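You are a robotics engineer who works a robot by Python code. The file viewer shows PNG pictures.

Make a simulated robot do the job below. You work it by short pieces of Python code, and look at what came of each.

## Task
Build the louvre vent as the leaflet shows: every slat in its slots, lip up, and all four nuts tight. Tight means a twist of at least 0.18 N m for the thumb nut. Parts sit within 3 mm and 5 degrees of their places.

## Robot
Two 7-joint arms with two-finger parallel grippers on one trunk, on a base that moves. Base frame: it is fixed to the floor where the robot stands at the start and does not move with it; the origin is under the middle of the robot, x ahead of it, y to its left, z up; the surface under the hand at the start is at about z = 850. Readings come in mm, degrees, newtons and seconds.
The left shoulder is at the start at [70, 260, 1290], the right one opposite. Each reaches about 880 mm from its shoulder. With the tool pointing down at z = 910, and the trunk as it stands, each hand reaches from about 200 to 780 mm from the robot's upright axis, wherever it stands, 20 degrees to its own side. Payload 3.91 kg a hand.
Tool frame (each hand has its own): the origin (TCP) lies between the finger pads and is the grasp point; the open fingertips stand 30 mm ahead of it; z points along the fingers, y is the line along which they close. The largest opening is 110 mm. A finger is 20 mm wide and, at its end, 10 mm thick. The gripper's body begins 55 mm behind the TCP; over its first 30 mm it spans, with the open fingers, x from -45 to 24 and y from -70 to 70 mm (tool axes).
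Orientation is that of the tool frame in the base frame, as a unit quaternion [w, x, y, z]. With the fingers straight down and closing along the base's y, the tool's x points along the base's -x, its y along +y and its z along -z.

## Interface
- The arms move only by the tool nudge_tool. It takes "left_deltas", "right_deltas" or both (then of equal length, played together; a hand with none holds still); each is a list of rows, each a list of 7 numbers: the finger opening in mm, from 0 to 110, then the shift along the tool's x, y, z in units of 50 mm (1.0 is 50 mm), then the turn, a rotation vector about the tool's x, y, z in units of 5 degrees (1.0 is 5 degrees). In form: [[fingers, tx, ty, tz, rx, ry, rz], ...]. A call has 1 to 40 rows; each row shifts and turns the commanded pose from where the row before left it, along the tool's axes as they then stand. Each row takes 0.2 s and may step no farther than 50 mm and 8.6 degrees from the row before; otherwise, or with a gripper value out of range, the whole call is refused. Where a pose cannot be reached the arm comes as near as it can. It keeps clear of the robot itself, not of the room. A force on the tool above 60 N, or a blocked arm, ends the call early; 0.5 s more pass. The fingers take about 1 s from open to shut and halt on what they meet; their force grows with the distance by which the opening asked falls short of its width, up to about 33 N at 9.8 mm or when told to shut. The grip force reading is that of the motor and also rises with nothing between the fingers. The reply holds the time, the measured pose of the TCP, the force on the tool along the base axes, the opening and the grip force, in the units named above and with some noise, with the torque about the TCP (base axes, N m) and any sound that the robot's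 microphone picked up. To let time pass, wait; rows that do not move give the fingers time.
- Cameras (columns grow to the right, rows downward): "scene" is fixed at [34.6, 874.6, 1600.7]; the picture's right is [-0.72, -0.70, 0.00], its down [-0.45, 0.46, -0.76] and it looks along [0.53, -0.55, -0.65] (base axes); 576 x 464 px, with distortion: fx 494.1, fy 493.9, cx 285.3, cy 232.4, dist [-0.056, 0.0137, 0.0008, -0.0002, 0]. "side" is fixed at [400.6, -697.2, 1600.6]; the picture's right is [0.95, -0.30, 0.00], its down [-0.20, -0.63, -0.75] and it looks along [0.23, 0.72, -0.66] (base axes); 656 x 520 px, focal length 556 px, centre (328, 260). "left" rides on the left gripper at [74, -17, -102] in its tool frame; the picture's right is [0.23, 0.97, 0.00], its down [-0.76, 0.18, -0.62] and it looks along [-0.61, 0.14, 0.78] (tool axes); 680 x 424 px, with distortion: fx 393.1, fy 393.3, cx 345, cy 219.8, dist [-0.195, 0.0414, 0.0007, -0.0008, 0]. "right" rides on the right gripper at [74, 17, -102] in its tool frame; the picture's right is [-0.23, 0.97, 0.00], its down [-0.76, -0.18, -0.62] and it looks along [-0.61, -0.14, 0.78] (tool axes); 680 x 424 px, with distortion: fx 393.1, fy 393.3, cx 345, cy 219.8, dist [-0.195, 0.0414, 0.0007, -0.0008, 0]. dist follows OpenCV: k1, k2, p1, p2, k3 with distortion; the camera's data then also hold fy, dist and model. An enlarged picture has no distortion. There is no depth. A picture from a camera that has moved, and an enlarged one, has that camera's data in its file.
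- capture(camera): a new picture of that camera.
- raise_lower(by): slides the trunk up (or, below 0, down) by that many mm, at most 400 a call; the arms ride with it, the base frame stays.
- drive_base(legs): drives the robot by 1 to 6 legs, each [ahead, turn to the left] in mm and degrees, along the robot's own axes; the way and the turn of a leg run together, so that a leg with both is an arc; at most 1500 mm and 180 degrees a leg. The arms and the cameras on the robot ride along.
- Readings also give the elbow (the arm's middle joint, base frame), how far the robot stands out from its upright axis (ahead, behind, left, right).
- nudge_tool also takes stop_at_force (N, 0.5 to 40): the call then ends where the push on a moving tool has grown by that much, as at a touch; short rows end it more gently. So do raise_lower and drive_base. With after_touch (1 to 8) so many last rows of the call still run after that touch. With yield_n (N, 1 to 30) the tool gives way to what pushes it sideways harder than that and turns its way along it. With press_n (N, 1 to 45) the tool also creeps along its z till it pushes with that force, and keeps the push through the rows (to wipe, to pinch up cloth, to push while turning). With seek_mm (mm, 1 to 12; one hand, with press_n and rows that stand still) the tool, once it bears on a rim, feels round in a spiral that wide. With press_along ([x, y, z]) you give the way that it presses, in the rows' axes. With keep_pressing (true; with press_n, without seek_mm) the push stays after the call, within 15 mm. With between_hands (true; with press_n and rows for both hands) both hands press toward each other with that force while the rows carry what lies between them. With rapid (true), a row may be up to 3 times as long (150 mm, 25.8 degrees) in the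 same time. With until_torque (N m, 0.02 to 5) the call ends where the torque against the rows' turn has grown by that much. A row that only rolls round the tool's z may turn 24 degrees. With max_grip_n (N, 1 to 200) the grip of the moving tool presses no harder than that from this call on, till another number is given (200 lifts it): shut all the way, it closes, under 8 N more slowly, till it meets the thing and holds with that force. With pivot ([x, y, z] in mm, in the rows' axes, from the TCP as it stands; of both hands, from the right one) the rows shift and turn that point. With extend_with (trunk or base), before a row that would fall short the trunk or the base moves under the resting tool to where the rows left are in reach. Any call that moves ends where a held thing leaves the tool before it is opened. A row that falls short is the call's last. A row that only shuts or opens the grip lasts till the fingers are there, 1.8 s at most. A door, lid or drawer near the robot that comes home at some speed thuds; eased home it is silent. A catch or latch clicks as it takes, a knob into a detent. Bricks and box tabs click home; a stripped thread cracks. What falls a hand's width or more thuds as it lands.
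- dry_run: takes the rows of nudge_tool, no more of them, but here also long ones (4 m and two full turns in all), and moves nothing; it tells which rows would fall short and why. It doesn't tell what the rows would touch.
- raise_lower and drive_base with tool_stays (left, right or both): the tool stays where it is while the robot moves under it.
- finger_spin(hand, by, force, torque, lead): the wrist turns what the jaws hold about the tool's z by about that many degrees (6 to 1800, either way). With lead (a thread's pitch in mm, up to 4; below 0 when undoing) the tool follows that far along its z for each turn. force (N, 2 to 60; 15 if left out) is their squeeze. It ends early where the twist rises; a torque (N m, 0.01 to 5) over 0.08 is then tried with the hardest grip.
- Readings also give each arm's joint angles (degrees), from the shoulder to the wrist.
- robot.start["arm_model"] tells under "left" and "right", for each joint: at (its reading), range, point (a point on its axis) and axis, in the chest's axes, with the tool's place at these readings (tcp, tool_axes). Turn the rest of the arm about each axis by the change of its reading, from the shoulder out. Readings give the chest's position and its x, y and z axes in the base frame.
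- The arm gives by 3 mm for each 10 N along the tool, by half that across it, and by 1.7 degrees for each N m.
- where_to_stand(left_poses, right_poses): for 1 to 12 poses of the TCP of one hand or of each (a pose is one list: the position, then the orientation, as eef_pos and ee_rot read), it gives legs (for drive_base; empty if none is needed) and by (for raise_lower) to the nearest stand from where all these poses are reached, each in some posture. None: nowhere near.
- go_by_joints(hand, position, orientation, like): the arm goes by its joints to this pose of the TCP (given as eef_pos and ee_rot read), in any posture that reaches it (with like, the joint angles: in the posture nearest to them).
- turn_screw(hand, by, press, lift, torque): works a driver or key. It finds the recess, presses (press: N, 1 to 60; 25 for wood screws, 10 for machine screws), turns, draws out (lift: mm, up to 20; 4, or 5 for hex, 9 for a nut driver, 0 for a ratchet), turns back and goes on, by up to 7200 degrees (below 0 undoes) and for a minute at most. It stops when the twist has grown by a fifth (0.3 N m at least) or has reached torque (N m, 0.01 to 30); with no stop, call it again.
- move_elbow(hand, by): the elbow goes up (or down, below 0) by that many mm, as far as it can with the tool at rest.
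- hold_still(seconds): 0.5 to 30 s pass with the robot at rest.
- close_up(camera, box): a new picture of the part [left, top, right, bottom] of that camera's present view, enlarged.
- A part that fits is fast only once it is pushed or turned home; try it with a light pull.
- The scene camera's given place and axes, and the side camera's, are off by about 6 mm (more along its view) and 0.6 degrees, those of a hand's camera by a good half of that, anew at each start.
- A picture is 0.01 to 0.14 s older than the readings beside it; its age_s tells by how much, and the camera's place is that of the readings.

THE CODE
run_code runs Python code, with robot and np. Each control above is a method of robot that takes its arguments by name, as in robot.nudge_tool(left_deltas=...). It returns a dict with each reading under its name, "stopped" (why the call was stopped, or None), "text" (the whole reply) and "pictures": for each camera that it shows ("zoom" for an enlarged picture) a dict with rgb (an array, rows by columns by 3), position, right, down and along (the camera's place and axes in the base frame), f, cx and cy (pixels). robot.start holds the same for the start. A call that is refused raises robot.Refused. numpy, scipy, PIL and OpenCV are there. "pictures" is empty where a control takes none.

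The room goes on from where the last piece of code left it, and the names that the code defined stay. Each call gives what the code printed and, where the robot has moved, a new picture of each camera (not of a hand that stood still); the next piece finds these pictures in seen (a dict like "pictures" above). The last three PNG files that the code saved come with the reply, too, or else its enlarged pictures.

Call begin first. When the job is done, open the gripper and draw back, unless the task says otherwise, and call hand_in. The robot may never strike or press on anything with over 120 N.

Request:
begin()

```text
The code runs in /workdir/runs/start0.
time: 0.0
left_eef_pos: [468.9, 424.4, 1203.8]
left_ee_rot: [0.0, 0.0, 1.0, -0.001]
left_contact_force: [-0.5, 0.0, -0.4]
left_moment: [0.0, 0.01, -0.02]
left_gripper_width: 109.9
left_finger_force: 0.0
left_joint angles: [-29.6, 138.7, 25.7, 108.1, -61.9, 34.0, 140.6]
left_elbow: [237.1, 499.4, 1531.0]
right_eef_pos: [312.5, -50.5, 1212.2]
right_ee_rot: [0.001, 0.0, 1.0, 0.0]
right_contact_force: [0.4, 0.1, 0.4]
right_moment: [0.0, -0.05, 0.0]
right_gripper_width: 109.8
right_finger_force: 0.1
right_joint angles: [117.5, 7.2, -74.4, 132.7, -83.6, 32.4, -138.9]
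right_elbow: [402.2, -276.5, 1473.2]
trunk travel left (down, up): [-800.0, 140.0]
robot x, y, heading: [2.3, 1.2, 0.2]
stands out: [524.0, 284.0, 583.0, 357.0]
chest position: [0.3, 0.2, 1290.0]
chest axes: [[1.0, 0.0, -0.0002], [0.0, 1.0, -0.0002], [0.0002, 0.0002, 1.0]]
at 0 s; pictures: scene, right, left, side
```

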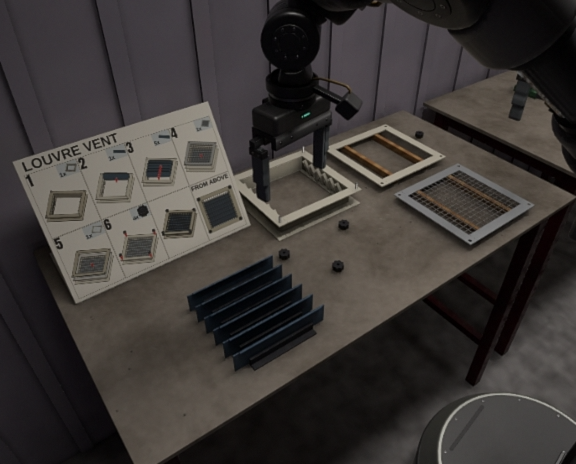

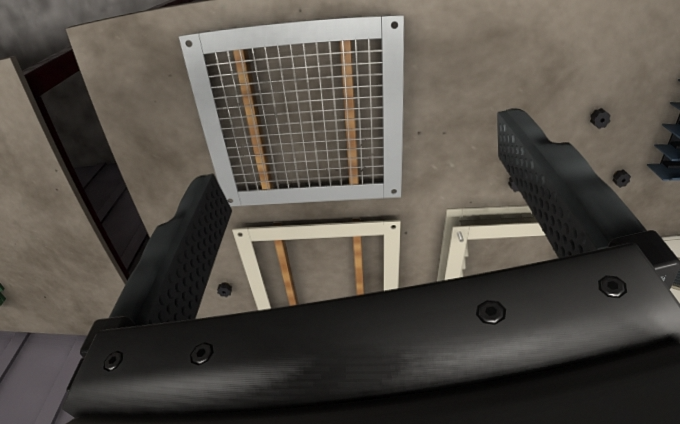

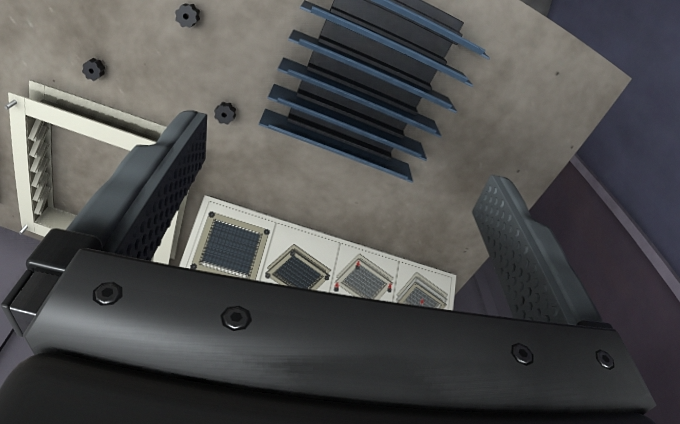

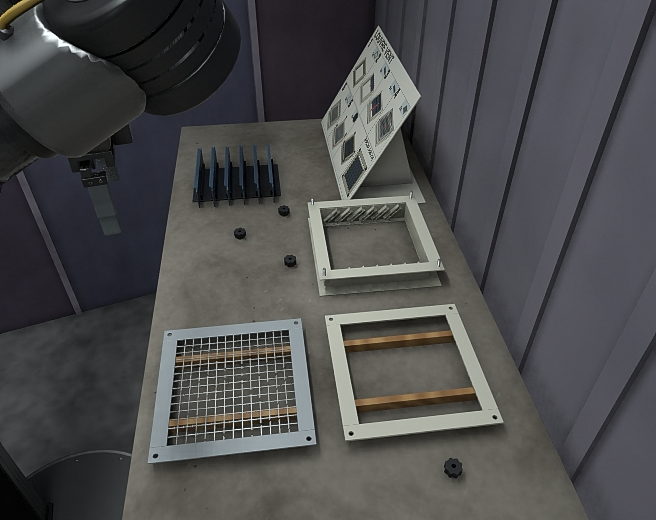

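```python
from PIL import Image
def save(p,name):
    Image.fromarray(p['rgb']).save(name)
r=robot.close_up(camera='scene',box=[10,95,260,305]); save(r['pictures']['zoom'],'a.png')
print(r['text'])
print({k:v for k,v in r['pictures']['zoom'].items() if k!='rgb'})
r=robot.close_up(camera='scene',box=[15,125,145,235]); save(r['pictures']['zoom'],'b.png')
r=robot.close_up(camera='scene',box=[120,100,250,210]); save(r['pictures']['zoom'],'c.png')
print(robot.start.keys())
print(robot.start['arm_model'])
```

```text
2.15 times; it has an f, cx and cy of its own
{'position': array([  34.6,  874.6, 1600.7]), 'right': array([-0.7164, -0.6977,  0.    ]), 'down': array([-0.4514,  0.4635, -0.7625]), 'along': array([ 0.532 , -0.5462, -0.647 ]), 'f': 1062.7, 'cx': 617.3, 'cy': 302.1, 'age_s': 0.098}
dict_keys(['stopped', 'text', 'time', 'left_eef_pos', 'left_ee_rot', 'left_contact_force', 'left_moment', 'left_gripper_width', 'left_finger_force', 'left_joint angles', 'left_elbow', 'right_eef_pos', 'right_ee_rot', 'right_contact_force', 'right_moment', 'right_gripper_width', 'right_finger_force', 'right_joint angles', 'right_elbow', 'trunk travel left (down, up)', 'robot x, y, heading', 'stands out', 'chest position', 'chest axes', 'pictures', 'arm_model'])
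{'left': {'at': [-29.63, 138.7, 25.71, 108.11, -61.93, 34.02, 140.63], 'range': [[-66.0, 170.0], [-23.0, 147.0], [-147.0, 147.0], [2.0, 144.0], [-84.0, 84.0], [-115.0, 115.0], [-172.0, 172.0]], 'point': [[69.8, 187.6, 0.1], [69.8, 259.9, 0.1], [112.0, 334.8, 74.3], [239.0, 499.5, 241.2], [436.1, 396.4, 168.1], [469.6, 423.9, 103.9], [469.6, 423.9, 48.9]], 'axis': [[0.0, -1.0, -0.0002], [0.8693, 0.0001, -0.4943], [-0.3713, -0.6599, -0.6532], [0.0832, 0.6771, -0.7312], [-0.6404, -0.5259, -0.5598], [-0.6346, 0.7728, -0.0001], [-0.0004, -0.0002, 1.0]], 'slides': [False, False, False, False, False, False, False], 'tcp': [469.7, 423.9, -86.1], 'tool_axes': [[-1.0, -0.0003, -0.0004], [-0.0003, 1.0, 0.0002], [0.0004, 0.0002, -1.0]]}, 'right': {'at': [117.45, 7.25, -74.38, 132.7, -83.65, 32.43, -138.88], 'range': [[-66.0, 170.0], [-23.0, 147.0], [-147.0, 147.0], [2.0, 144.0], [-84.0, 84.0], [-115.0, 115.0], [-172.0, 172.0]], 'point': [[69.8, -188.0, 0.1], [69.8, -260.4, 0.0], [169.7, -274.7, 52.0], [402.4, -278.5, 182.3], [280.8, -78.5, 177.3], [312.1, -51.1, 111.8], [312.1, -51.1, 56.8]], 'axis': [[0.0, -1.0, -0.0002], [0.4611, 0.0001, -0.8873], [0.8802, -0.1262, 0.4574], [-0.4742, -0.2673, 0.8388], [0.6358, 0.5551, 0.5363], [-0.6577, 0.7533, 0.0001], [0.0, 0.0, -1.0]], 'slides': [False, False, False, False, False, False, False], 'tcp': [312.1, -51.1, -78.2], 'tool_axes': [[-1.0, 0.0, 0.0], [0.0, 1.0, 0.0], [0.0, 0.0, -1.0]]}}
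at 0 s; pictures: a.png, b.png, c.png
```

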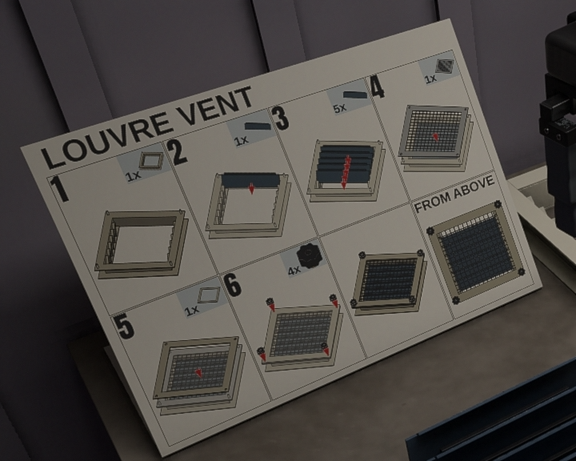

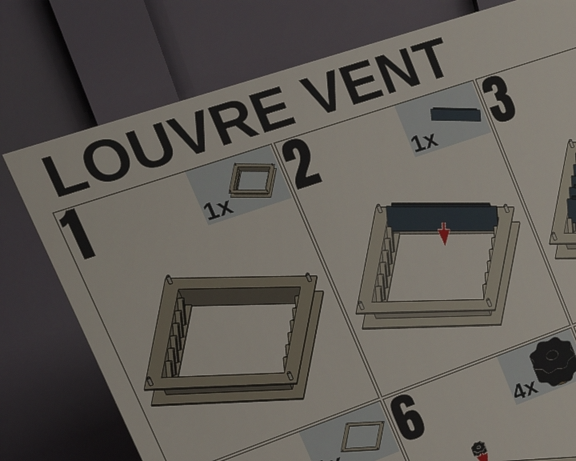

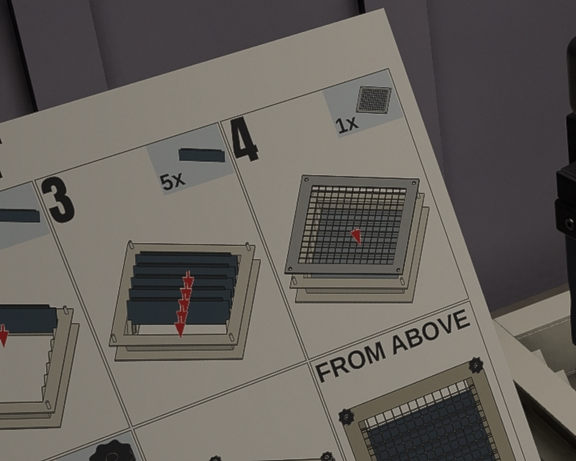

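```python
def zoom(cam,box,name,gain=1.0):
    r=robot.close_up(camera=cam,box=box); p=r['pictures']['zoom']
    im=p['rgb'].astype(float)
    if gain!=1.0: im=np.clip(255*(im/255)**(1/gain),0,255)
    Image.fromarray(im.astype(np.uint8)).save(name)
    return p
zoom('scene',[55,195,165,300],'a.png',1.5)
zoom('scene',[150,160,255,260],'b.png',1.5)
zoom('scene',[180,245,335,380],'c.png',1.8)
```

```text
at 0 s; pictures: a.png, b.png, c.png
```

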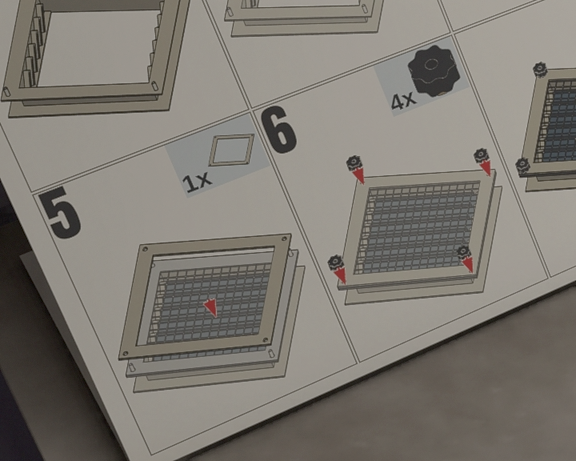

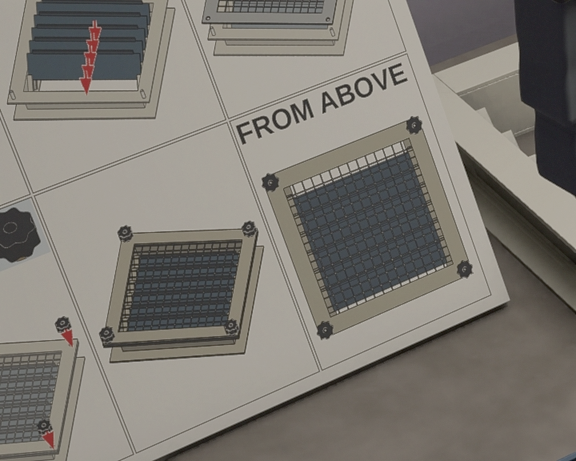

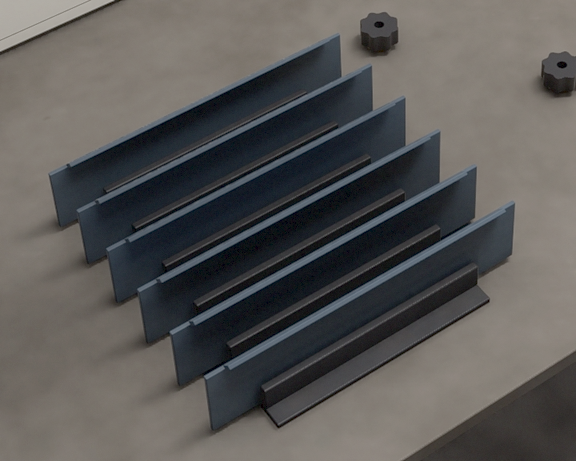

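```python
zoom('side',[300,180,455,305],'a.png',1.2)
zoom('side',[185,135,295,220],'b.png',1.8)
zoom('left',[250,0,500,190],'c.png',1.5)
```

```text
at 0 s; pictures: a.png, b.png, c.png
```

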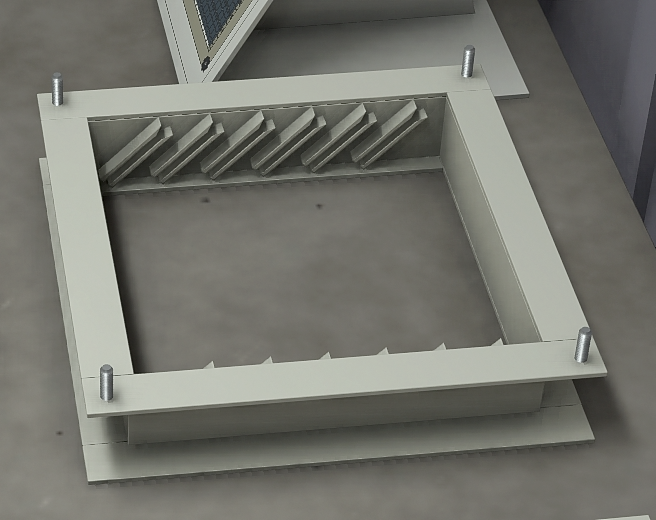

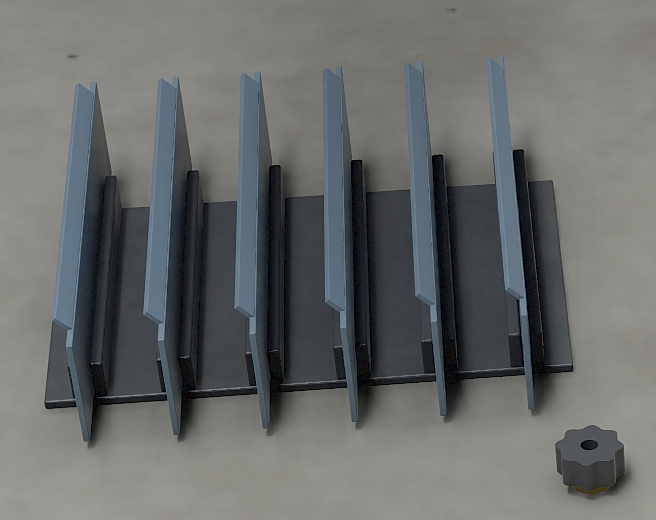

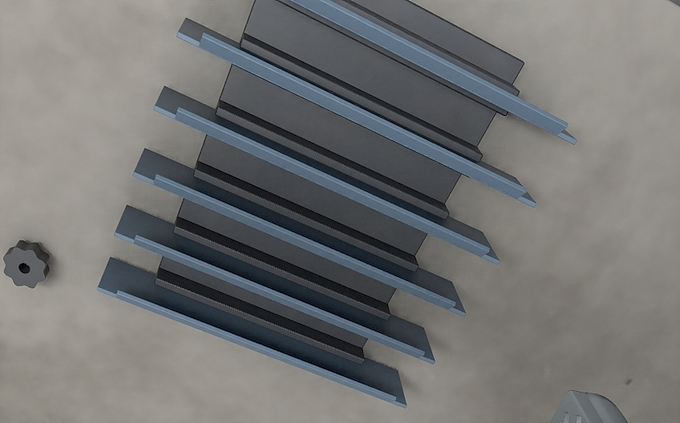

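```python
import cv2
from scipy.spatial.transform import Rotation as Rot
np.set_printoptions(precision=2,suppress=True,linewidth=160)
P0=robot.start['pictures']
for k,p in P0.items(): print(k,{a:b for a,b in p.items() if a!='rgb'})
def KD(p):
    K=np.array([[p['f'],0,p['cx']],[0,p.get('fy',p['f']),p['cy']],[0,0,1.]])
    D=np.array(p.get('dist',[0,0,0,0,0]),float)
    return K,D
def ray(p,uv):
    K,D=KD(p)
    n=cv2.undistortPointsIter(np.array([[uv]],float),K,D,None,None,(cv2.TERM_CRITERIA_COUNT|cv2.TERM_CRITERIA_EPS,50,1e-9))[0,0]
    d=n[0]*np.array(p['right'])+n[1]*np.array(p['down'])+np.array(p['along'])
    return np.array(p['position'],float),d/np.linalg.norm(d)
def onz(p,uv,z):
    o,d=ray(p,uv); return o+d*(z-o[2])/d[2]
def proj(p,X):
    K,D=KD(p); X=np.atleast_2d(np.array(X,float))-np.array(p['position'])
    C=np.c_[X@np.array(p['right']),X@np.array(p['down']),X@np.array(p['along'])]
    return cv2.projectPoints(C,np.zeros(3),np.zeros(3),K,D)[0][:,0]
def tri(*obs):
    A=np.zeros((3,3));b=np.zeros(3);rs=[]
    for p,uv in obs:
        o,d=ray(p,uv);M=np.eye(3)-np.outer(d,d);A+=M;b+=M@o;rs.append((o,M))
    X=np.linalg.solve(A,b)
    return X,[round(float(np.linalg.norm(M@(X-o))),2) for o,M in rs]
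S=P0['side'];C=P0['scene'];L=P0['left'];R=P0['right']
print('nuts')
print(tri((S,(284,209)),(C,(284,253)),(L,(225,112))))
print(tri((S,(239,232)),(C,(338,265)),(L,(188,14)),(R,(600,117))))
print(tri((S,(290,259)),(C,(344,223)),(L,(93,68))))
print(tri((S,(453,466)),(C,(419,133)),(R,(224,289))))
print('mesh holes')
print(tri((S,(155,456)),(R,(188,43))))
print(tri((S,(168,334)),(R,(394,25)),(C,(469,240))))
print(tri((S,(296,323)),(R,(394,191))))
print(tri((S,(310,440)),(R,(230,201))))
print('cover holes')
print(tri((S,(331,319)),(R,(394,227))))
print(tri((S,(351,433)),(R,(240,233))))
for uv in [(450,309),(496,417)]: print(onz(S,uv,865))
print('frame')
for uv in [(313,204),(410,198),(437,266),(325,275)]: print(onz(S,uv,890))
print('leaflet')
print(tri((S,(347,198)),(C,(250,226))),tri((S,(421,95)),(C,(209,102))),tri((S,(379,26)),(C,(14,160))),tri((S,(321,122)),(C,(77,302))))
```

```text
scene {'position': array([  34.6,  874.6, 1600.7]), 'right': array([-0.72, -0.7 ,  0.  ]), 'down': array([-0.45,  0.46, -0.76]), 'along': array([ 0.53, -0.55, -0.65]), 'f': 494.1, 'cx': 285.3, 'cy': 232.4, 'fy': 493.9, 'dist': array([-0.06,  0.01,  0.  , -0.  ,  0.  ]), 'model': 'radial', 'age_s': 0.098}
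right {'position': array([ 237.8,  -32.8, 1313.4]), 'right': array([ 0.23,  0.97, -0.  ]), 'down': array([ 0.76, -0.18,  0.62]), 'along': array([ 0.61, -0.14, -0.78]), 'f': 393.1, 'cx': 345.0, 'cy': 219.8, 'fy': 393.3, 'dist': array([-0.2 ,  0.04,  0.  , -0.  ,  0.  ]), 'model': 'radial', 'age_s': 0.104}
left {'position': array([ 396.3,  407.7, 1305.2]), 'right': array([-0.23,  0.97,  0.  ]), 'down': array([0.76, 0.18, 0.63]), 'along': array([ 0.61,  0.14, -0.78]), 'f': 393.1, 'cx': 345.0, 'cy': 219.8, 'fy': 393.3, 'dist': array([-0.2 ,  0.04,  0.  , -0.  ,  0.  ]), 'model': 'radial', 'age_s': 0.106}
side {'position': array([ 400.6, -697.2, 1600.6]), 'right': array([ 0.95, -0.3 ,  0.  ]), 'down': array([-0.2 , -0.63, -0.75]), 'along': array([ 0.23,  0.72, -0.66]), 'f': 555.6, 'cx': 328.0, 'cy': 260.0, 'age_s': 0.086}
nuts
(array([607.45, 303.3 , 858.78]), [3.58, 9.51, 6.44])
(array([495.44, 253.12, 860.38]), [3.44, 10.14, 7.2, 3.14])
(array([577.19, 131.42, 859.77]), [3.66, 9.91, 6.87])
(array([ 686.11, -365.95,  861.54]), [4.7, 10.23, 10.13])
mesh holes
(array([ 291.46, -229.64,  866.73]), [3.44, 3.44])
(array([325.71,  -5.8 , 873.78]), [3.18, 7.6, 8.47])
(array([549.62, -37.92, 862.66]), [3.16, 3.16])
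(array([ 511.  , -268.08,  863.55]), [4.61, 4.61])
cover holes
(array([612.14, -47.97, 863.95]), [3.62, 3.62])
(array([ 570.95, -276.33,  864.58]), [3.43, 3.43])
[823.24 -93.79 865.  ]
[ 786.68 -318.97  865.  ]
frame
[667.37 262.05 890.  ]
[879.28 219.42 890.  ]
[836.96  -4.25 890.  ]
[624.84  35.8  890.  ]
leaflet
(array([742.11, 285.32, 860.03]), [16.97, 16.97]) (array([ 889.31,  249.86, 1110.4 ]), [6.6, 6.6]) (array([ 964.52,  665.26, 1107.99]), [2.81, 2.81]) (array([812.56, 691.95, 847.26]), [5.02, 5.02])
at 0 s; pictures: none, as the robot has not moved
```

```python
print('table side view')
for uv in [(181,127),(123,519),(585,519),(430,195)]: print(uv,onz(S,uv,850))
print('table scene view')
for uv in [(575,200),(140,463),(36,250),(410,110),(300,150)]: print(uv,onz(C,uv,850))
print('base',[onz(C,uv,250) for uv in [(418,455),(500,394),(560,402),(450,412)]])
zoom('scene',[330,200,576,464],'a.png',2.0)
zoom('side',[0,330,240,520],'b.png',2.2)
zoom('scene',[220,0,576,280],'c.png',1.8)
```

```text
table side view
(181, 127) [431.87 783.67 850.  ]
(123, 519) [ 237.79 -300.38  850.  ]
(585, 519) [ 827.35 -485.51  850.  ]
(430, 195) [956.29 268.19 850.  ]
table scene view
(575, 200) [ 203.65 -378.2   850.  ]
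(140, 463) [430.65 786.59 850.  ]
(36, 250) [1016.6   682.31  850.  ]
(410, 110) [ 795.21 -505.59  850.  ]
(300, 150) [881.5  -56.65 850.  ]
base [array([211.73, 162.86, 250.  ]), array([ 133.44, -176.08,  250.  ]), array([ -15.03, -277.97,  250.  ]), array([215.06, -15.27, 250.  ])]
at 0 s; pictures: a.png, b.png, c.png
```

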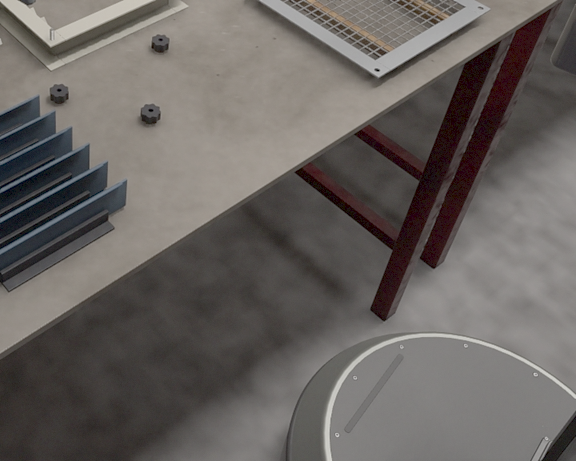

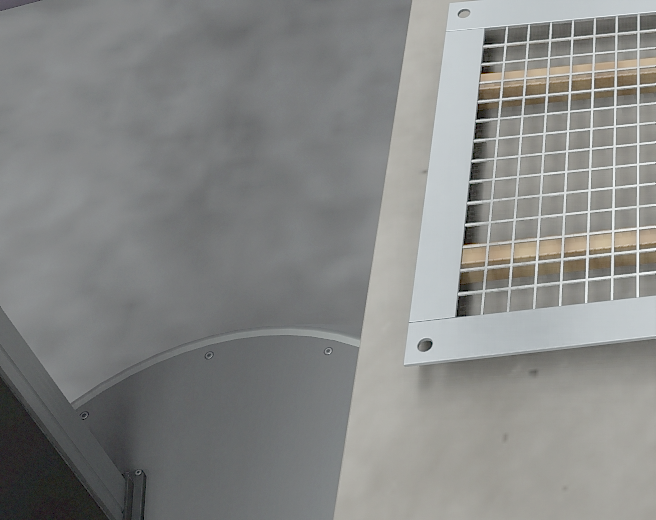

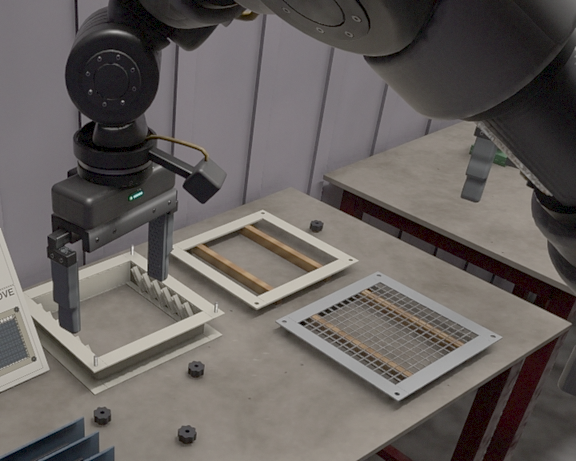

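```python
print([onz(S,(45,503),z) for z in (200,300,400,500)])
print([onz(S,(0,443),z) for z in (300,500,800)])
print([onz(C,(562,452),z) for z in (200,300,400,500)])
print([onz(S,(76,459),z) for z in (200,300,400,500)])
def q2R(q): return Rot.from_quat([q[1],q[2],q[3],q[0]]).as_matrix()
def R2q(R):
    q=Rot.from_matrix(R).as_quat(); return [float(q[3]),float(q[0]),float(q[1]),float(q[2])]
ST=dict(robot.start)
def upd(r):
    global ST
    for k,v in r.items():
        if k not in('pictures',): ST[k]=v
    return r
def pose(h): return np.array(ST[h+'_eef_pos'],float),q2R(ST[h+'_ee_rot'])
GR={'left':110,'right':110}
def rows_between(p0,R0,p1,R1,g,step=40,ang=7.5,nmin=1):
    rv=Rot.from_matrix(R0.T@R1).as_rotvec()
    n=max(nmin,int(np.ceil(np.linalg.norm(p1-p0)/step)),int(np.ceil(np.degrees(np.linalg.norm(rv))/ang)))
    rows=[]
    for i in range(n):
        Ri=R0@Rot.from_rotvec(rv*i/n).as_matrix()
        rows.append([float(g)]+list(map(float,Ri.T@(p1-p0)/n/50))+list(map(float,np.degrees(rv)/n/5)))
    return rows
def brief(h):
    print(h,'pos',np.array(ST[h+'_eef_pos']),'F',np.array(ST[h+'_contact_force']),'M',np.array(ST[h+'_moment']),'w',ST[h+'_gripper_width'],'gf',ST[h+'_finger_force'],'j',np.round(ST[h+'_joint angles']),'t',ST['time'],'stopped',ST['stopped'])
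TH=np.radians(-11.0)
U=np.array([np.cos(TH),np.sin(TH),0]);V=np.array([-np.sin(TH),np.cos(TH),0]);Z=np.array([0,0,1.])
def uv(p): return np.array([np.dot(p,U),np.dot(p,V),p[2]])
def xy(u,v,z): return u*U+v*V+z*Z
def Rxz(x,z):
    z=np.array(z,float);z/=np.linalg.norm(z);x=np.array(x,float);x=x-z*(x@z);x/=np.linalg.norm(x)
    return np.c_[x,np.cross(z,x),z]
for xs in (V,-V):
  for h in ('left','right'):
    ps=[list(xy(795,269,905))+R2q(Rxz(xs,-Z-U)),list(xy(660,269,905))+R2q(Rxz(xs,-Z-U)),list(xy(360,541,905))+R2q(Rxz(xs,-Z))]
    r=robot.where_to_stand(**{h+'_poses':ps}); print(h,xs,r['text'])
```

```text
[array([-91.59, 144.75, 200.  ]), array([-56.44,  84.64, 300.  ]), array([-21.3 ,  24.52, 400.  ]), array([ 13.84, -35.59, 500.  ])]
[array([-177.49,  286.79,  300.  ]), array([-88.59, 135.48, 500.  ]), array([ 44.75, -91.49, 800.  ])]
[array([ -86.  , -161.86,  200.  ]), array([-77.39, -87.87, 300.  ]), array([-68.78, -13.87, 400.  ]), array([-60.17,  60.13, 500.  ])]
[array([-19.24, 248.64, 200.  ]), array([ 10.73, 181.11, 300.  ]), array([ 40.71, 113.58, 400.  ]), array([ 70.68,  46.05, 500.  ])]
left [0.19 0.98 0.  ] legs: [[225.0, 0.0], [0.0, -60.0]]
by: 0.0
right [0.19 0.98 0.  ] legs: [[0.0, 45.0], [318.2, 0.0], [0.0, -15.0]]
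by: -200.0
left [-0.19 -0.98 -0.  ] legs: [[225.0, 0.0], [0.0, -60.0]]
by: 0.0
right [-0.19 -0.98 -0.  ] legs: [[0.0, 45.0], [318.2, 0.0], [0.0, -15.0]]
by: -200.0
at 0 s; pictures: scene, side
```

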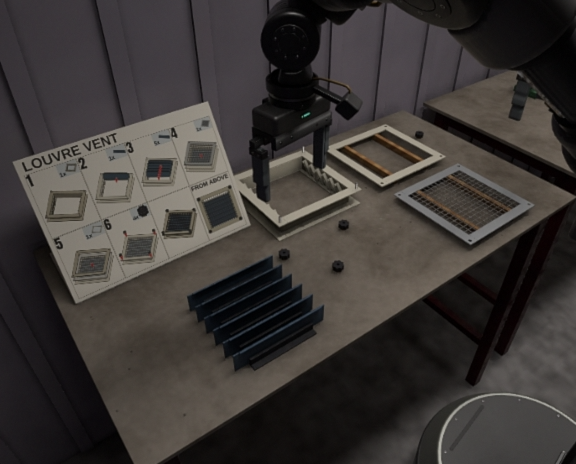

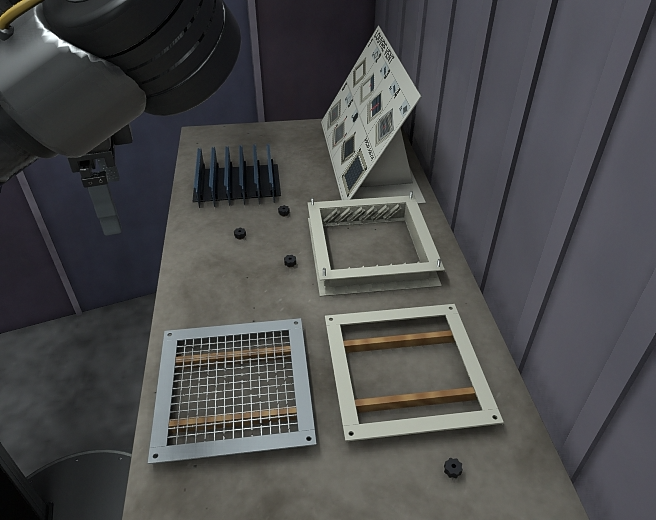

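```python
r=upd(robot.drive_base(legs=[[0,48],[220,0],[0,-59]]))
print(r['text'])
```

```text
time: 6.7
left_eef_pos: [690.7, 489.3, 1202.7]
left_ee_rot: [0.0, 0.098, 0.995, 0.001]
left_contact_force: [-0.3, 0.4, -0.5]
left_moment: [-0.01, -0.02, 0.01]
left_gripper_width: 109.9
left_finger_force: 0.1
left_joint angles: [-29.7, 138.7, 25.7, 108.1, -61.9, 34.0, 140.7]
left_elbow: [480.1, 607.7, 1532.7]
right_eef_pos: [442.3, 54.2, 1211.1]
right_ee_rot: [0.001, 0.099, 0.995, -0.001]
right_contact_force: [0.6, -0.4, 0.4]
right_moment: [0.01, 0.01, 0.02]
right_gripper_width: 109.8
right_finger_force: 0.0
right_joint angles: [117.4, 7.2, -74.4, 132.6, -83.7, 32.4, -138.9]
right_elbow: [487.5, -188.1, 1472.1]
trunk travel left (down, up): [-800.0, 140.0]
robot x, y, heading: [147.2, 164.5, -11.4]
stands out: [524.0, 284.0, 584.0, 356.0]
chest position: [145.8, 164.7, 1289.2]
chest axes: [[0.9807, -0.1957, -0.0001], [0.1957, 0.9807, -0.0009], [0.0002, 0.0008, 1.0]]
at 7 s; pictures: scene, right, left, side
```

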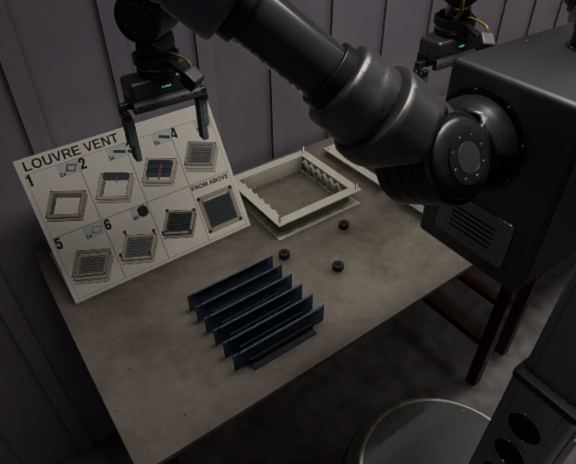

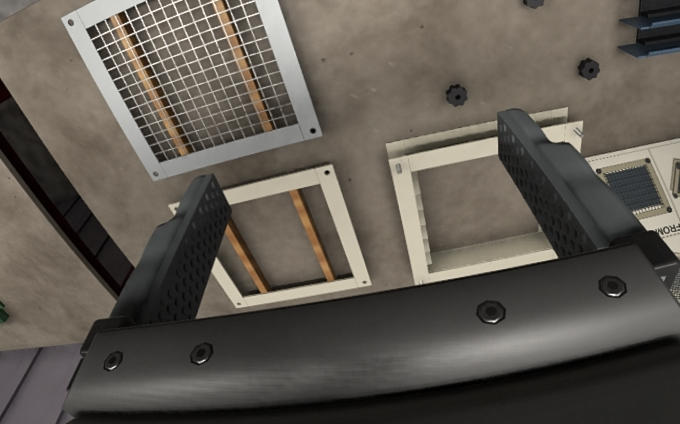

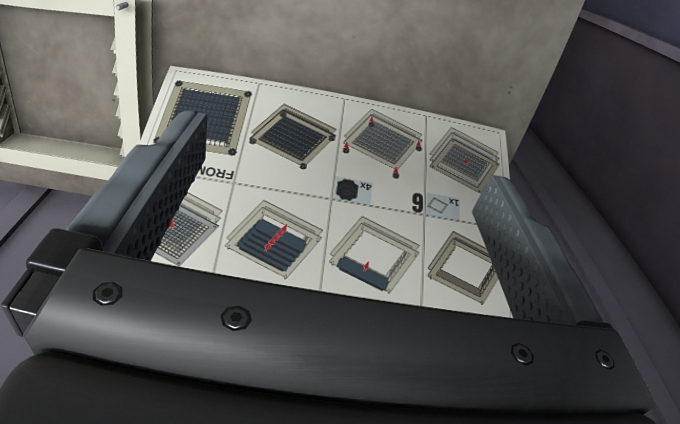

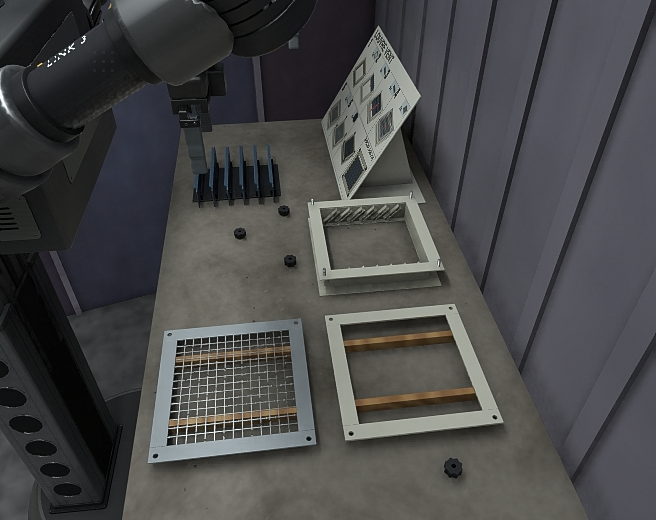

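```python
P1=dict(seen)
zoom('left',[320,205,430,300],'a.png',1.3)
zoom('left',[215,190,330,285],'b.png',1.3)
zoom('left',[150,70,345,180],'c.png',1.3)
print(tri((P1['right'],(457,96)),(P0['left'],(93,68))))
print(tri((P1['right'],(313,131)),(P0['right'],(394,191))))
print(tri((P1['right'],(70,22)),(P0['right'],(188,43))))
```

```text
(array([580.61, 138.39, 863.18]), [0.06, 0.06])
(array([548.03, -37.46, 871.73]), [1.37, 1.37])
(array([ 294.72, -227.25,  872.01]), [0.91, 0.91])
at 7 s; pictures: a.png, b.png, c.png
```

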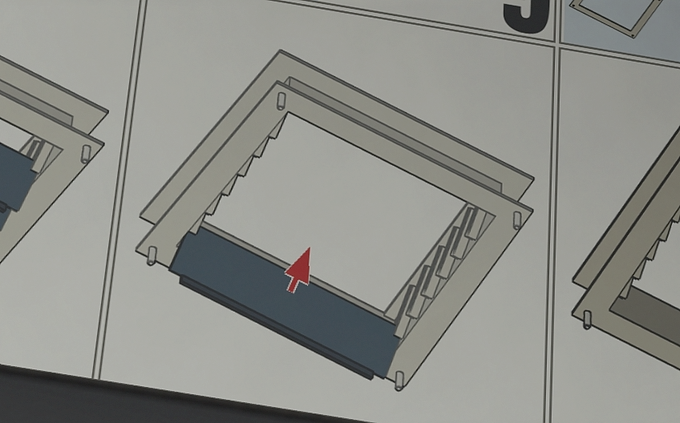

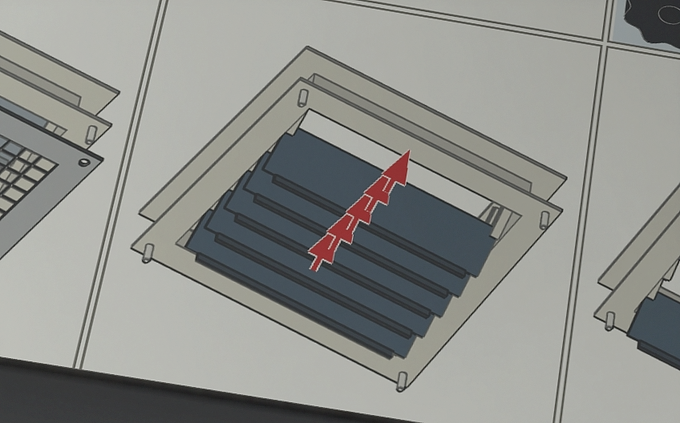

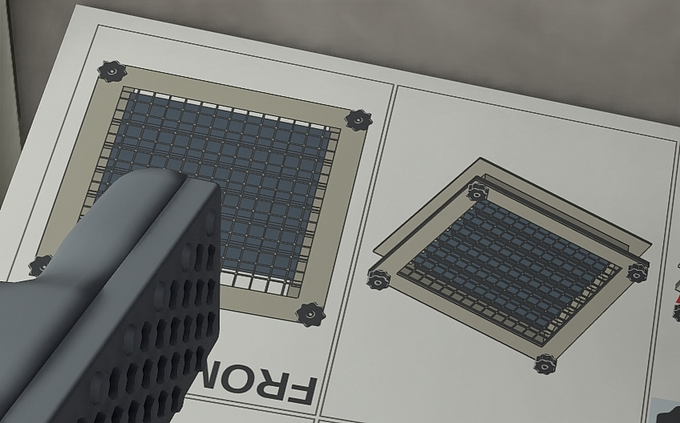

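```python
def run_rows(h,rows,**kw):
    r=None
    for i in range(0,len(rows),40):
        r=upd(robot.nudge_tool(**{h+'_deltas':rows[i:i+40]},**kw))
        if r['stopped']: print('STOPPED',r['stopped']); break
    return r
def path_rows(h,wps,g=None,step=40,ang=7.5):
    if g is None: g=GR[h]
    p0,R0=pose(h); rows=[]
    for p1,R1 in wps:
        p1=np.array(p1,float); R1=R0 if R1 is None else R1
        rows+=rows_between(p0,R0,p1,R1,g,step,ang); p0,R0=p1,R1
    return rows
def dry(h,wps):
    rows=path_rows(h,wps,step=45,ang=8)
    if len(rows)>40: rows=path_rows(h,wps,step=150,ang=25)
    r=robot.dry_run(**{h+'_deltas':rows}); print('DRY',r['text']); return r
def err(h,p1,R1):
    p,R=pose(h); return np.array(p1)-p,np.degrees(Rot.from_matrix(R1@R.T).as_rotvec())
def go(h,p1,R1=None,g=None,step=40,ang=7.5,via=(),quiet=False,**kw):
    if g is not None: GR[h]=g
    if R1 is None: R1=pose(h)[1]
    r=run_rows(h,path_rows(h,list(via)+[(p1,R1)],step=step,ang=ang),**kw)
    e=err(h,p1,R1)
    if not quiet: print(h,'uv',uv(pose(h)[0]),'err',e[0],e[1],'F',np.array(ST[h+'_contact_force']),'w',ST[h+'_gripper_width'],'j',np.round(ST[h+'_joint angles']))
    return r
def rotv(axis,deg): return Rot.from_rotvec(np.radians(deg)*np.array(axis,float)).as_matrix()
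RD=Rxz(-U,-Z)
print(uv(pose('left')[0]),uv(pose('right')[0]))
R1=rotv(V,-25)@RD
print(R1)
dry('left',[(xy(580,420,1200),R1)])
r=go('left',xy(580,420,1200),R1); print(r['text']); print(r['pictures'].keys())
```

```text
[ 584.65  612.1  1202.7 ] [ 423.83  137.6  1211.1 ]
[[-0.89  0.19  0.41]
 [ 0.17  0.98 -0.08]
 [-0.42 -0.   -0.91]]
DRY left hand would fall short: row 4, 5 (row 4: joint 5, 7 at its end (1 is at the shoulder); short by 19.0 mm and 2.0 degrees; another posture of the arm reaches the last pose; with extend_with the robot looks for a place from which the rows are in reach)
left uv [ 580.2   475.65 1201.6 ] err [-10.82 -54.59  -1.6 ] [-1.5  -7.75  0.38] F [-0.6 -0.2 -0.5] w 109.9 j [-54. 134.  78. 129. -83.  11. 172.]
time: 9.4
left_eef_pos: [660.3, 356.2, 1201.6]
left_ee_rot: [0.148, 0.098, 0.984, -0.015]
left_contact_force: [-0.6, -0.2, -0.5]
left_moment: [0.01, 0.02, 0.04]
left_gripper_width: 109.9
left_finger_force: 0.1
left_joint angles: [-54.2, 134.0, 78.1, 128.9, -83.1, 11.0, 172.3]
left_elbow: [544.9, 604.2, 1451.5]
left hand out of reach, approached as far as the arm can: row 4 (row 4: joint 5, 7 at its end (1 is at the shoulder); short by 20.0 mm and 3.0 degrees)
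right_eef_pos: [442.7, 53.0, 1211.1]
right_ee_rot: [0.0, 0.098, 0.995, 0.0]
right_contact_force: [-0.5, -0.2, 0.9]
right_moment: [0.01, -0.02, -0.02]
right_gripper_width: 109.8
right_finger_force: 0.1
right_joint angles: [117.3, 7.2, -74.5, 132.7, -83.7, 32.3, -138.9]
right_elbow: [484.4, -187.5, 1469.6]
left joints allow a turn about the tool's z of: [340.0, 0.0]
trunk travel left (down, up): [-800.0, 140.0]
robot x, y, heading: [147.2, 164.5, -11.4]
stands out: [493.0, 284.0, 583.0, 357.0]
chest position: [145.4, 163.4, 1290.5]
chest axes: [[0.9808, -0.1951, -0.0005], [0.1951, 0.9808, -0.0003], [0.0005, 0.0002, 1.0]]
dict_keys([])
at 9 s; pictures: scene, left, side
```

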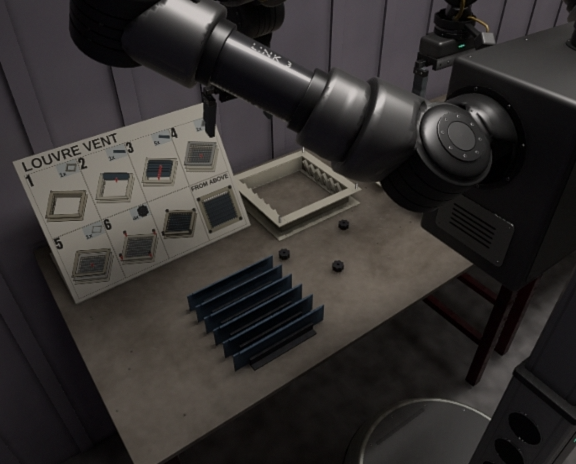

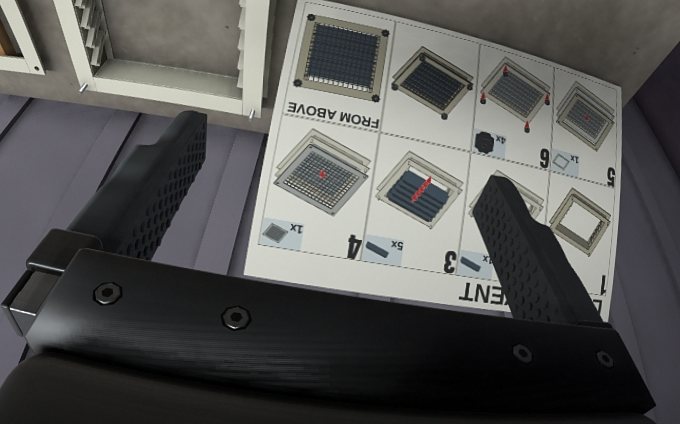

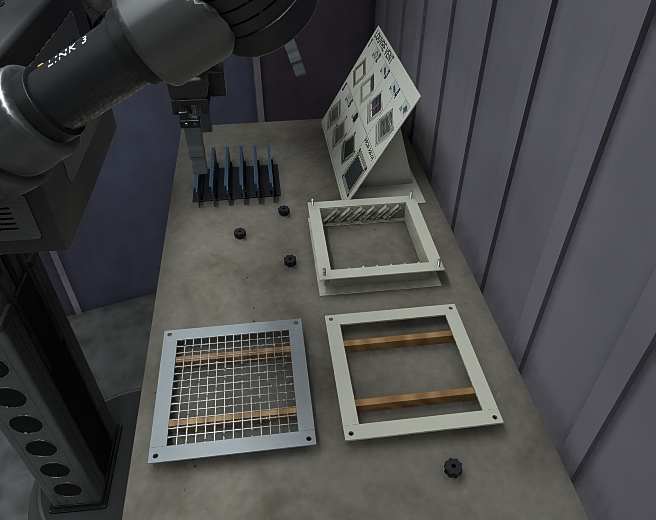

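```python
P2=dict(seen)
def rect(p,origin,ex,ey,W,H,res=1.0):
    a,b=np.meshgrid(np.arange(W)*res,np.arange(H)*res)
    X=origin+a.reshape(-1,1)*ex+b.reshape(-1,1)*ey
    K,D=KD(p); Xc=X-np.array(p['position'])
    zc=Xc@np.array(p['along']); x=(Xc@np.array(p['right']))/zc; y=(Xc@np.array(p['down']))/zc
    r2=x*x+y*y; k=1+D[0]*r2+D[1]*r2*r2
    xd=x*k+2*D[2]*x*y+D[3]*(r2+2*x*x); yd=y*k+D[2]*(r2+2*y*y)+2*D[3]*x*y
    mx=K[0,0]*xd+K[0,2]; my=K[1,1]*yd+K[1,2]
    bad=(zc<=0)|(r2>2.0); mx[bad]=-10
    return cv2.remap(p['rgb'],mx.reshape(H,W).astype(np.float32),my.reshape(H,W).astype(np.float32),cv2.INTER_CUBIC)
def gam(im,g): return (255*(im/255.)**(1/g)).astype(np.uint8)
for name,uu in (('a.png',900),('b.png',950),('c.png',1000)):
    ims=[rect(p,xy(uu,900,1150),-V,-Z,700,180,2.0) for p in (P0['side'],P0['scene'],P2['left'])]
    Image.fromarray(gam(np.vstack(ims),1.6)).save(name)
```

```text
at 9 s; pictures: a.png, b.png, c.png
```

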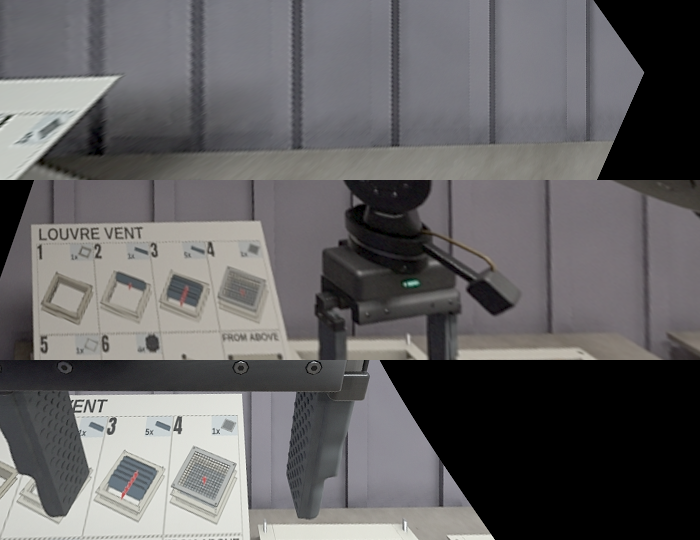

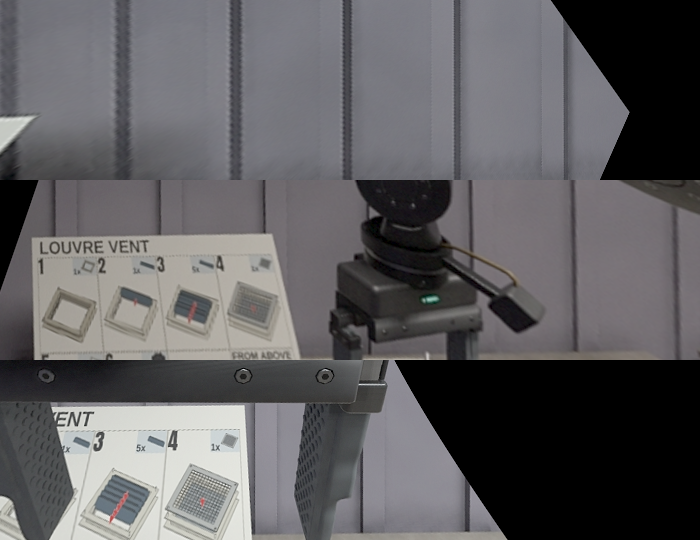

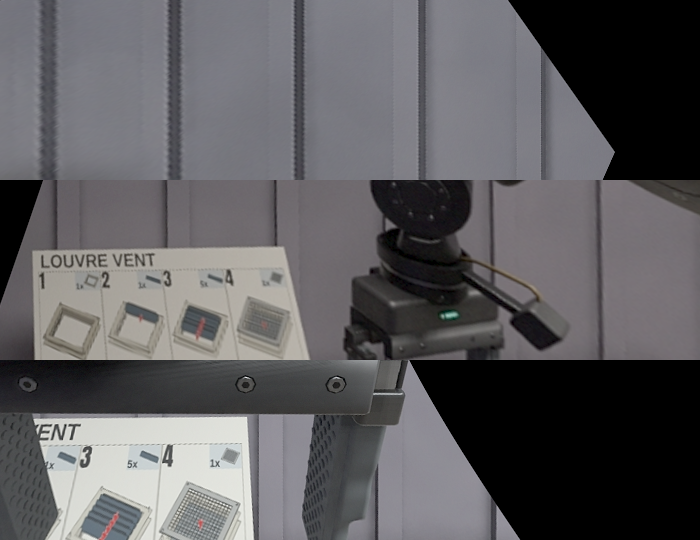

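```python
from scipy.optimize import least_squares
AM=robot.start['arm_model']
def chest():
    return np.array(ST['chest position'],float),np.array(ST['chest axes'],float)
def fk(h,q,ch=None,pts=False):
    m=AM[h]; Rr=np.eye(3); t=np.zeros(3); P=[]
    for i in range(7):
        a=np.array(m['axis'][i]);a=a/np.linalg.norm(a);p=np.array(m['point'][i])
        P.append(Rr@p+t)
        Ri=Rot.from_rotvec(a*np.radians(q[i]-m['at'][i])).as_matrix()
        t=t+Rr@(p-Ri@p); Rr=Rr@Ri
    pos=Rr@np.array(m['tcp'])+t; Ro=Rr@np.array(m['tool_axes']).T
    cp,ca=ch if ch is not None else chest()
    Cm=ca.T
    if pts: return cp+Cm@pos,Cm@Ro,[cp+Cm@x for x in P]
    return cp+Cm@pos,Cm@Ro
for h in ('left','right'):
    p,Rr,Pp=fk(h,ST[h+'_joint angles'],pts=True); print(p,pose(h)[0],np.degrees(Rot.from_matrix(Rr@pose(h)[1].T).as_rotvec()),Pp[3],ST[h+'_elbow'])
LIM=np.array(AM['left']['range'])
def ik(h,p,Rm,q0,ch=None,w=0.02):
    mid=LIM.mean(1);half=(LIM[:,1]-LIM[:,0])/2
    def f(q):
        pp,RR=fk(h,q,ch)
        return np.r_[pp-p,300*Rot.from_matrix(RR@Rm.T).as_rotvec(),w*30*((q-mid)/half)**3]
    s=least_squares(f,np.clip(q0,LIM[:,0]+1,LIM[:,1]-1),bounds=(LIM[:,0],LIM[:,1]),max_nfev=60)
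    return s.x,np.linalg.norm(s.fun[:6])
def iks(h,p,Rm,ch=None,n=10,seed=0):
    rng=np.random.default_rng(seed);out=[]
    for i in range(n):
        q0=LIM[:,0]+(LIM[:,1]-LIM[:,0])*(0.15+0.7*rng.random(7))
        q,e=ik(h,p,Rm,q0,ch,w=0.1)
        if e<1.5 and not any(np.abs(q-o).max()<10 for o in out): out.append(q)
    return out
import time
t0=time.time()
for xs in (V,-V):
    print('xs',xs)
    for name,p,Rm in (('rack',xy(440,541,920),Rxz(xs,-Z)),('rack45',xy(340,541,920),Rxz(xs,-Z+U)),('frame',xy(780,269,920),Rxz(xs,-Z))):
        for q in iks('left',p,Rm,n=6): print(name,np.round(q),uv(fk('left',q,pts=True)[2][3]))
print(time.time()-t0)
```

```text
[ 659.93  355.9  1201.36] [ 660.3  356.2 1201.6] [-0.08 -0.06  0.17] [ 543.78  605.22 1451.71] [544.9, 604.2, 1451.5]
[ 441.75   52.23 1210.99] [ 442.7   53.  1211.1] [-0.08  0.08 -0.02] [ 486.41 -187.98 1471.76] [484.4, -187.5, 1469.6]
xs [0.19 0.98 0.  ]
rack [ 99. -11. 135. 135.  51. -21.  68.] [ 556.3   393.75 1329.6 ]
rack [-66. 146.  10. 135. -24. -22.  71.] [ 483.67  656.14 1390.57]
rack [  90.   58. -120.  135.  -68.  -21.   73.] [ 404.92  755.09 1275.41]
frame [  88.  -12. -140.   32.  -57.   38.   57.] [ 547.01  348.71 1251.88]
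frame [ 62.  -9.  -5.  27. -60. -90. -19.] [ 526.42  384.56 1142.5 ]
xs [-0.19 -0.98 -0.  ]
rack [  99.  -11.  135.  135.   51.  -21. -112.] [ 556.3   394.03 1329.97]
rack [ -66.  146.   10.  135.  -24.  -22. -109.] [ 483.85  655.85 1390.65]
frame [  88.  -12. -141.   34.  -55.   39. -121.] [ 547.97  350.85 1255.68]
frame [ 85. -19. 134.  23.  63.  38. -16.] [ 543.93  345.12 1235.62]
frame [  51.  -13.  -16.   48.   23. -101.   88.] [ 485.49  350.23 1083.47]
7.6472861766815186
at 9 s; pictures: none, as the robot has not moved
```

```python
def chs(u,v,hd,z):
    a=TH+np.radians(hd); return xy(u,v,z),np.array([[np.cos(a),np.sin(a),0],[-np.sin(a),np.cos(a),0],[0,0,1.]])
def marg(q): return np.minimum(q-LIM[:,0],LIM[:,1]-q).min()
zt=(U-Z)/np.sqrt(2)
def poses(xs): return [(xy(800,269,950),Rxz(xs,-Z)),(xy(670,269,915),Rxz(xs,-Z)),(xy(480,480,980),Rxz(xs,-Z+0.5*U)),(xy(495,541,900)-25*zt,Rxz(xs,zt)),(xy(360,541,900)-25*zt,Rxz(xs,zt)),(xy(360,541,950)-25*zt,Rxz(xs,zt))]
t0=time.time()
for st in [(150,60,0,1290),(200,60,0,1400),(150,190,0,1290)]:
    ch=chs(*st); print(st)
    for q0 in ([88,-5,-140,40,-55,39,57],[-20,120,20,60,-50,50,50],[100,20,-80,60,-70,60,0]):
        q=np.array(q0,float); out=[]
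        for p,Rm in poses(V):
            q,e=ik('left',p,Rm,q,ch,w=0.1); out.append((np.round(q).astype(int).tolist(),round(e,1)))
        print('  ',out[0],out[1],out[3],out[4],out[5])
print(time.time()-t0)
```

```text
(150, 60, 0, 1290)
   ([93, 12, -121, 57, -65, 19, 48], np.float64(0.0)) ([92, 25, -118, 96, -63, -1, 71], np.float64(0.0)) ([135, 137, -147, 131, -41, -33, -21], np.float64(0.1)) ([100, 140, -147, 135, -8, -18, -38], np.float64(0.1)) ([73, 125, -145, 142, 20, -19, -36], np.float64(0.1))
   ([-66, 147, 41, 99, -40, 11, 65], np.float64(138.2)) ([-66, 147, 36, 114, -37, 2, 73], np.float64(102.0)) ([-1, 93, -71, 131, 34, -33, -19], np.float64(0.0)) ([-16, 91, -94, 136, 72, -17, -42], np.float64(0.1)) ([3, 99, -115, 144, 71, -14, -44], np.float64(0.2))
   ([93, 12, -121, 57, -65, 19, 48], np.float64(0.0)) ([92, 25, -118, 96, -63, -1, 71], np.float64(0.0)) ([135, 137, -147, 131, -41, -33, -21], np.float64(0.1)) ([100, 140, -147, 135, -8, -18, -38], np.float64(0.1)) ([73, 125, -145, 142, 20, -19, -36], np.float64(0.1))
(200, 60, 0, 1400)
   ([79, 16, -112, 62, -63, 2, 48], np.float64(0.0)) ([74, 27, -112, 93, -62, -16, 66], np.float64(0.0)) ([-12, 78, -73, 115, 45, -25, -28], np.float64(0.0)) ([-35, 75, -74, 114, 67, -13, -37], np.float64(0.0)) ([-35, 81, -80, 124, 74, -13, -41], np.float64(0.1))
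   ([-66, 147, 29, 107, -27, 4, 67], np.float64(180.1)) ([-66, 147, 22, 120, -23, -5, 71], np.float64(167.7)) ([-20, 77, -63, 116, 43, -25, -28], np.float64(0.1)) ([-35, 75, -74, 114, 67, -13, -37], np.float64(0.0)) ([-35, 81, -80, 124, 74, -13, -41], np.float64(0.1))
   ([79, 16, -112, 62, -63, 2, 48], np.float64(0.0)) ([74, 27, -112, 93, -62, -16, 66], np.float64(0.0)) ([-12, 78, -73, 115, 45, -25, -28], np.float64(0.0)) ([-35, 75, -74, 114, 67, -13, -37], np.float64(0.0)) ([-35, 81, -80, 124, 74, -13, -41], np.float64(0.1))
(150, 190, 0, 1290)
   ([92, -7, -125, 43, -65, 26, 55], np.float64(0.1)) ([92, 7, -117, 88, -63, 3, 81], np.float64(0.0)) ([78, 43, -147, 144, -73, -101, 112], np.float64(7.0)) ([40, 57, -118, 144, -84, -115, 100], np.float64(55.5)) ([49, 56, -128, 144, -84, -115, 106], np.float64(98.4))
   ([-66, 147, 49, 106, -39, 7, 73], np.float64(210.4)) ([-66, 147, 45, 120, -37, 1, 80], np.float64(182.1)) ([-26, 60, -35, 144, 36, -59, -57], np.float64(0.1)) ([-66, 42, -11, 144, 29, -31, -70], np.float64(23.9)) ([-66, 59, -26, 144, 50, -22, -68], np.float64(67.1))
   ([92, -7, -125, 43, -65, 26, 55], np.float64(0.1)) ([92, 7, -117, 88, -63, 3, 81], np.float64(0.0)) ([78, 43, -147, 144, -73, -101, 112], np.float64(7.0)) ([40, 57, -118, 144, -84, -115, 100], np.float64(55.5)) ([49, 56, -128, 144, -84, -115, 106], np.float64(98.4))
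4.7201011180877686
at 9 s; pictures: none, as the robot has not moved
```

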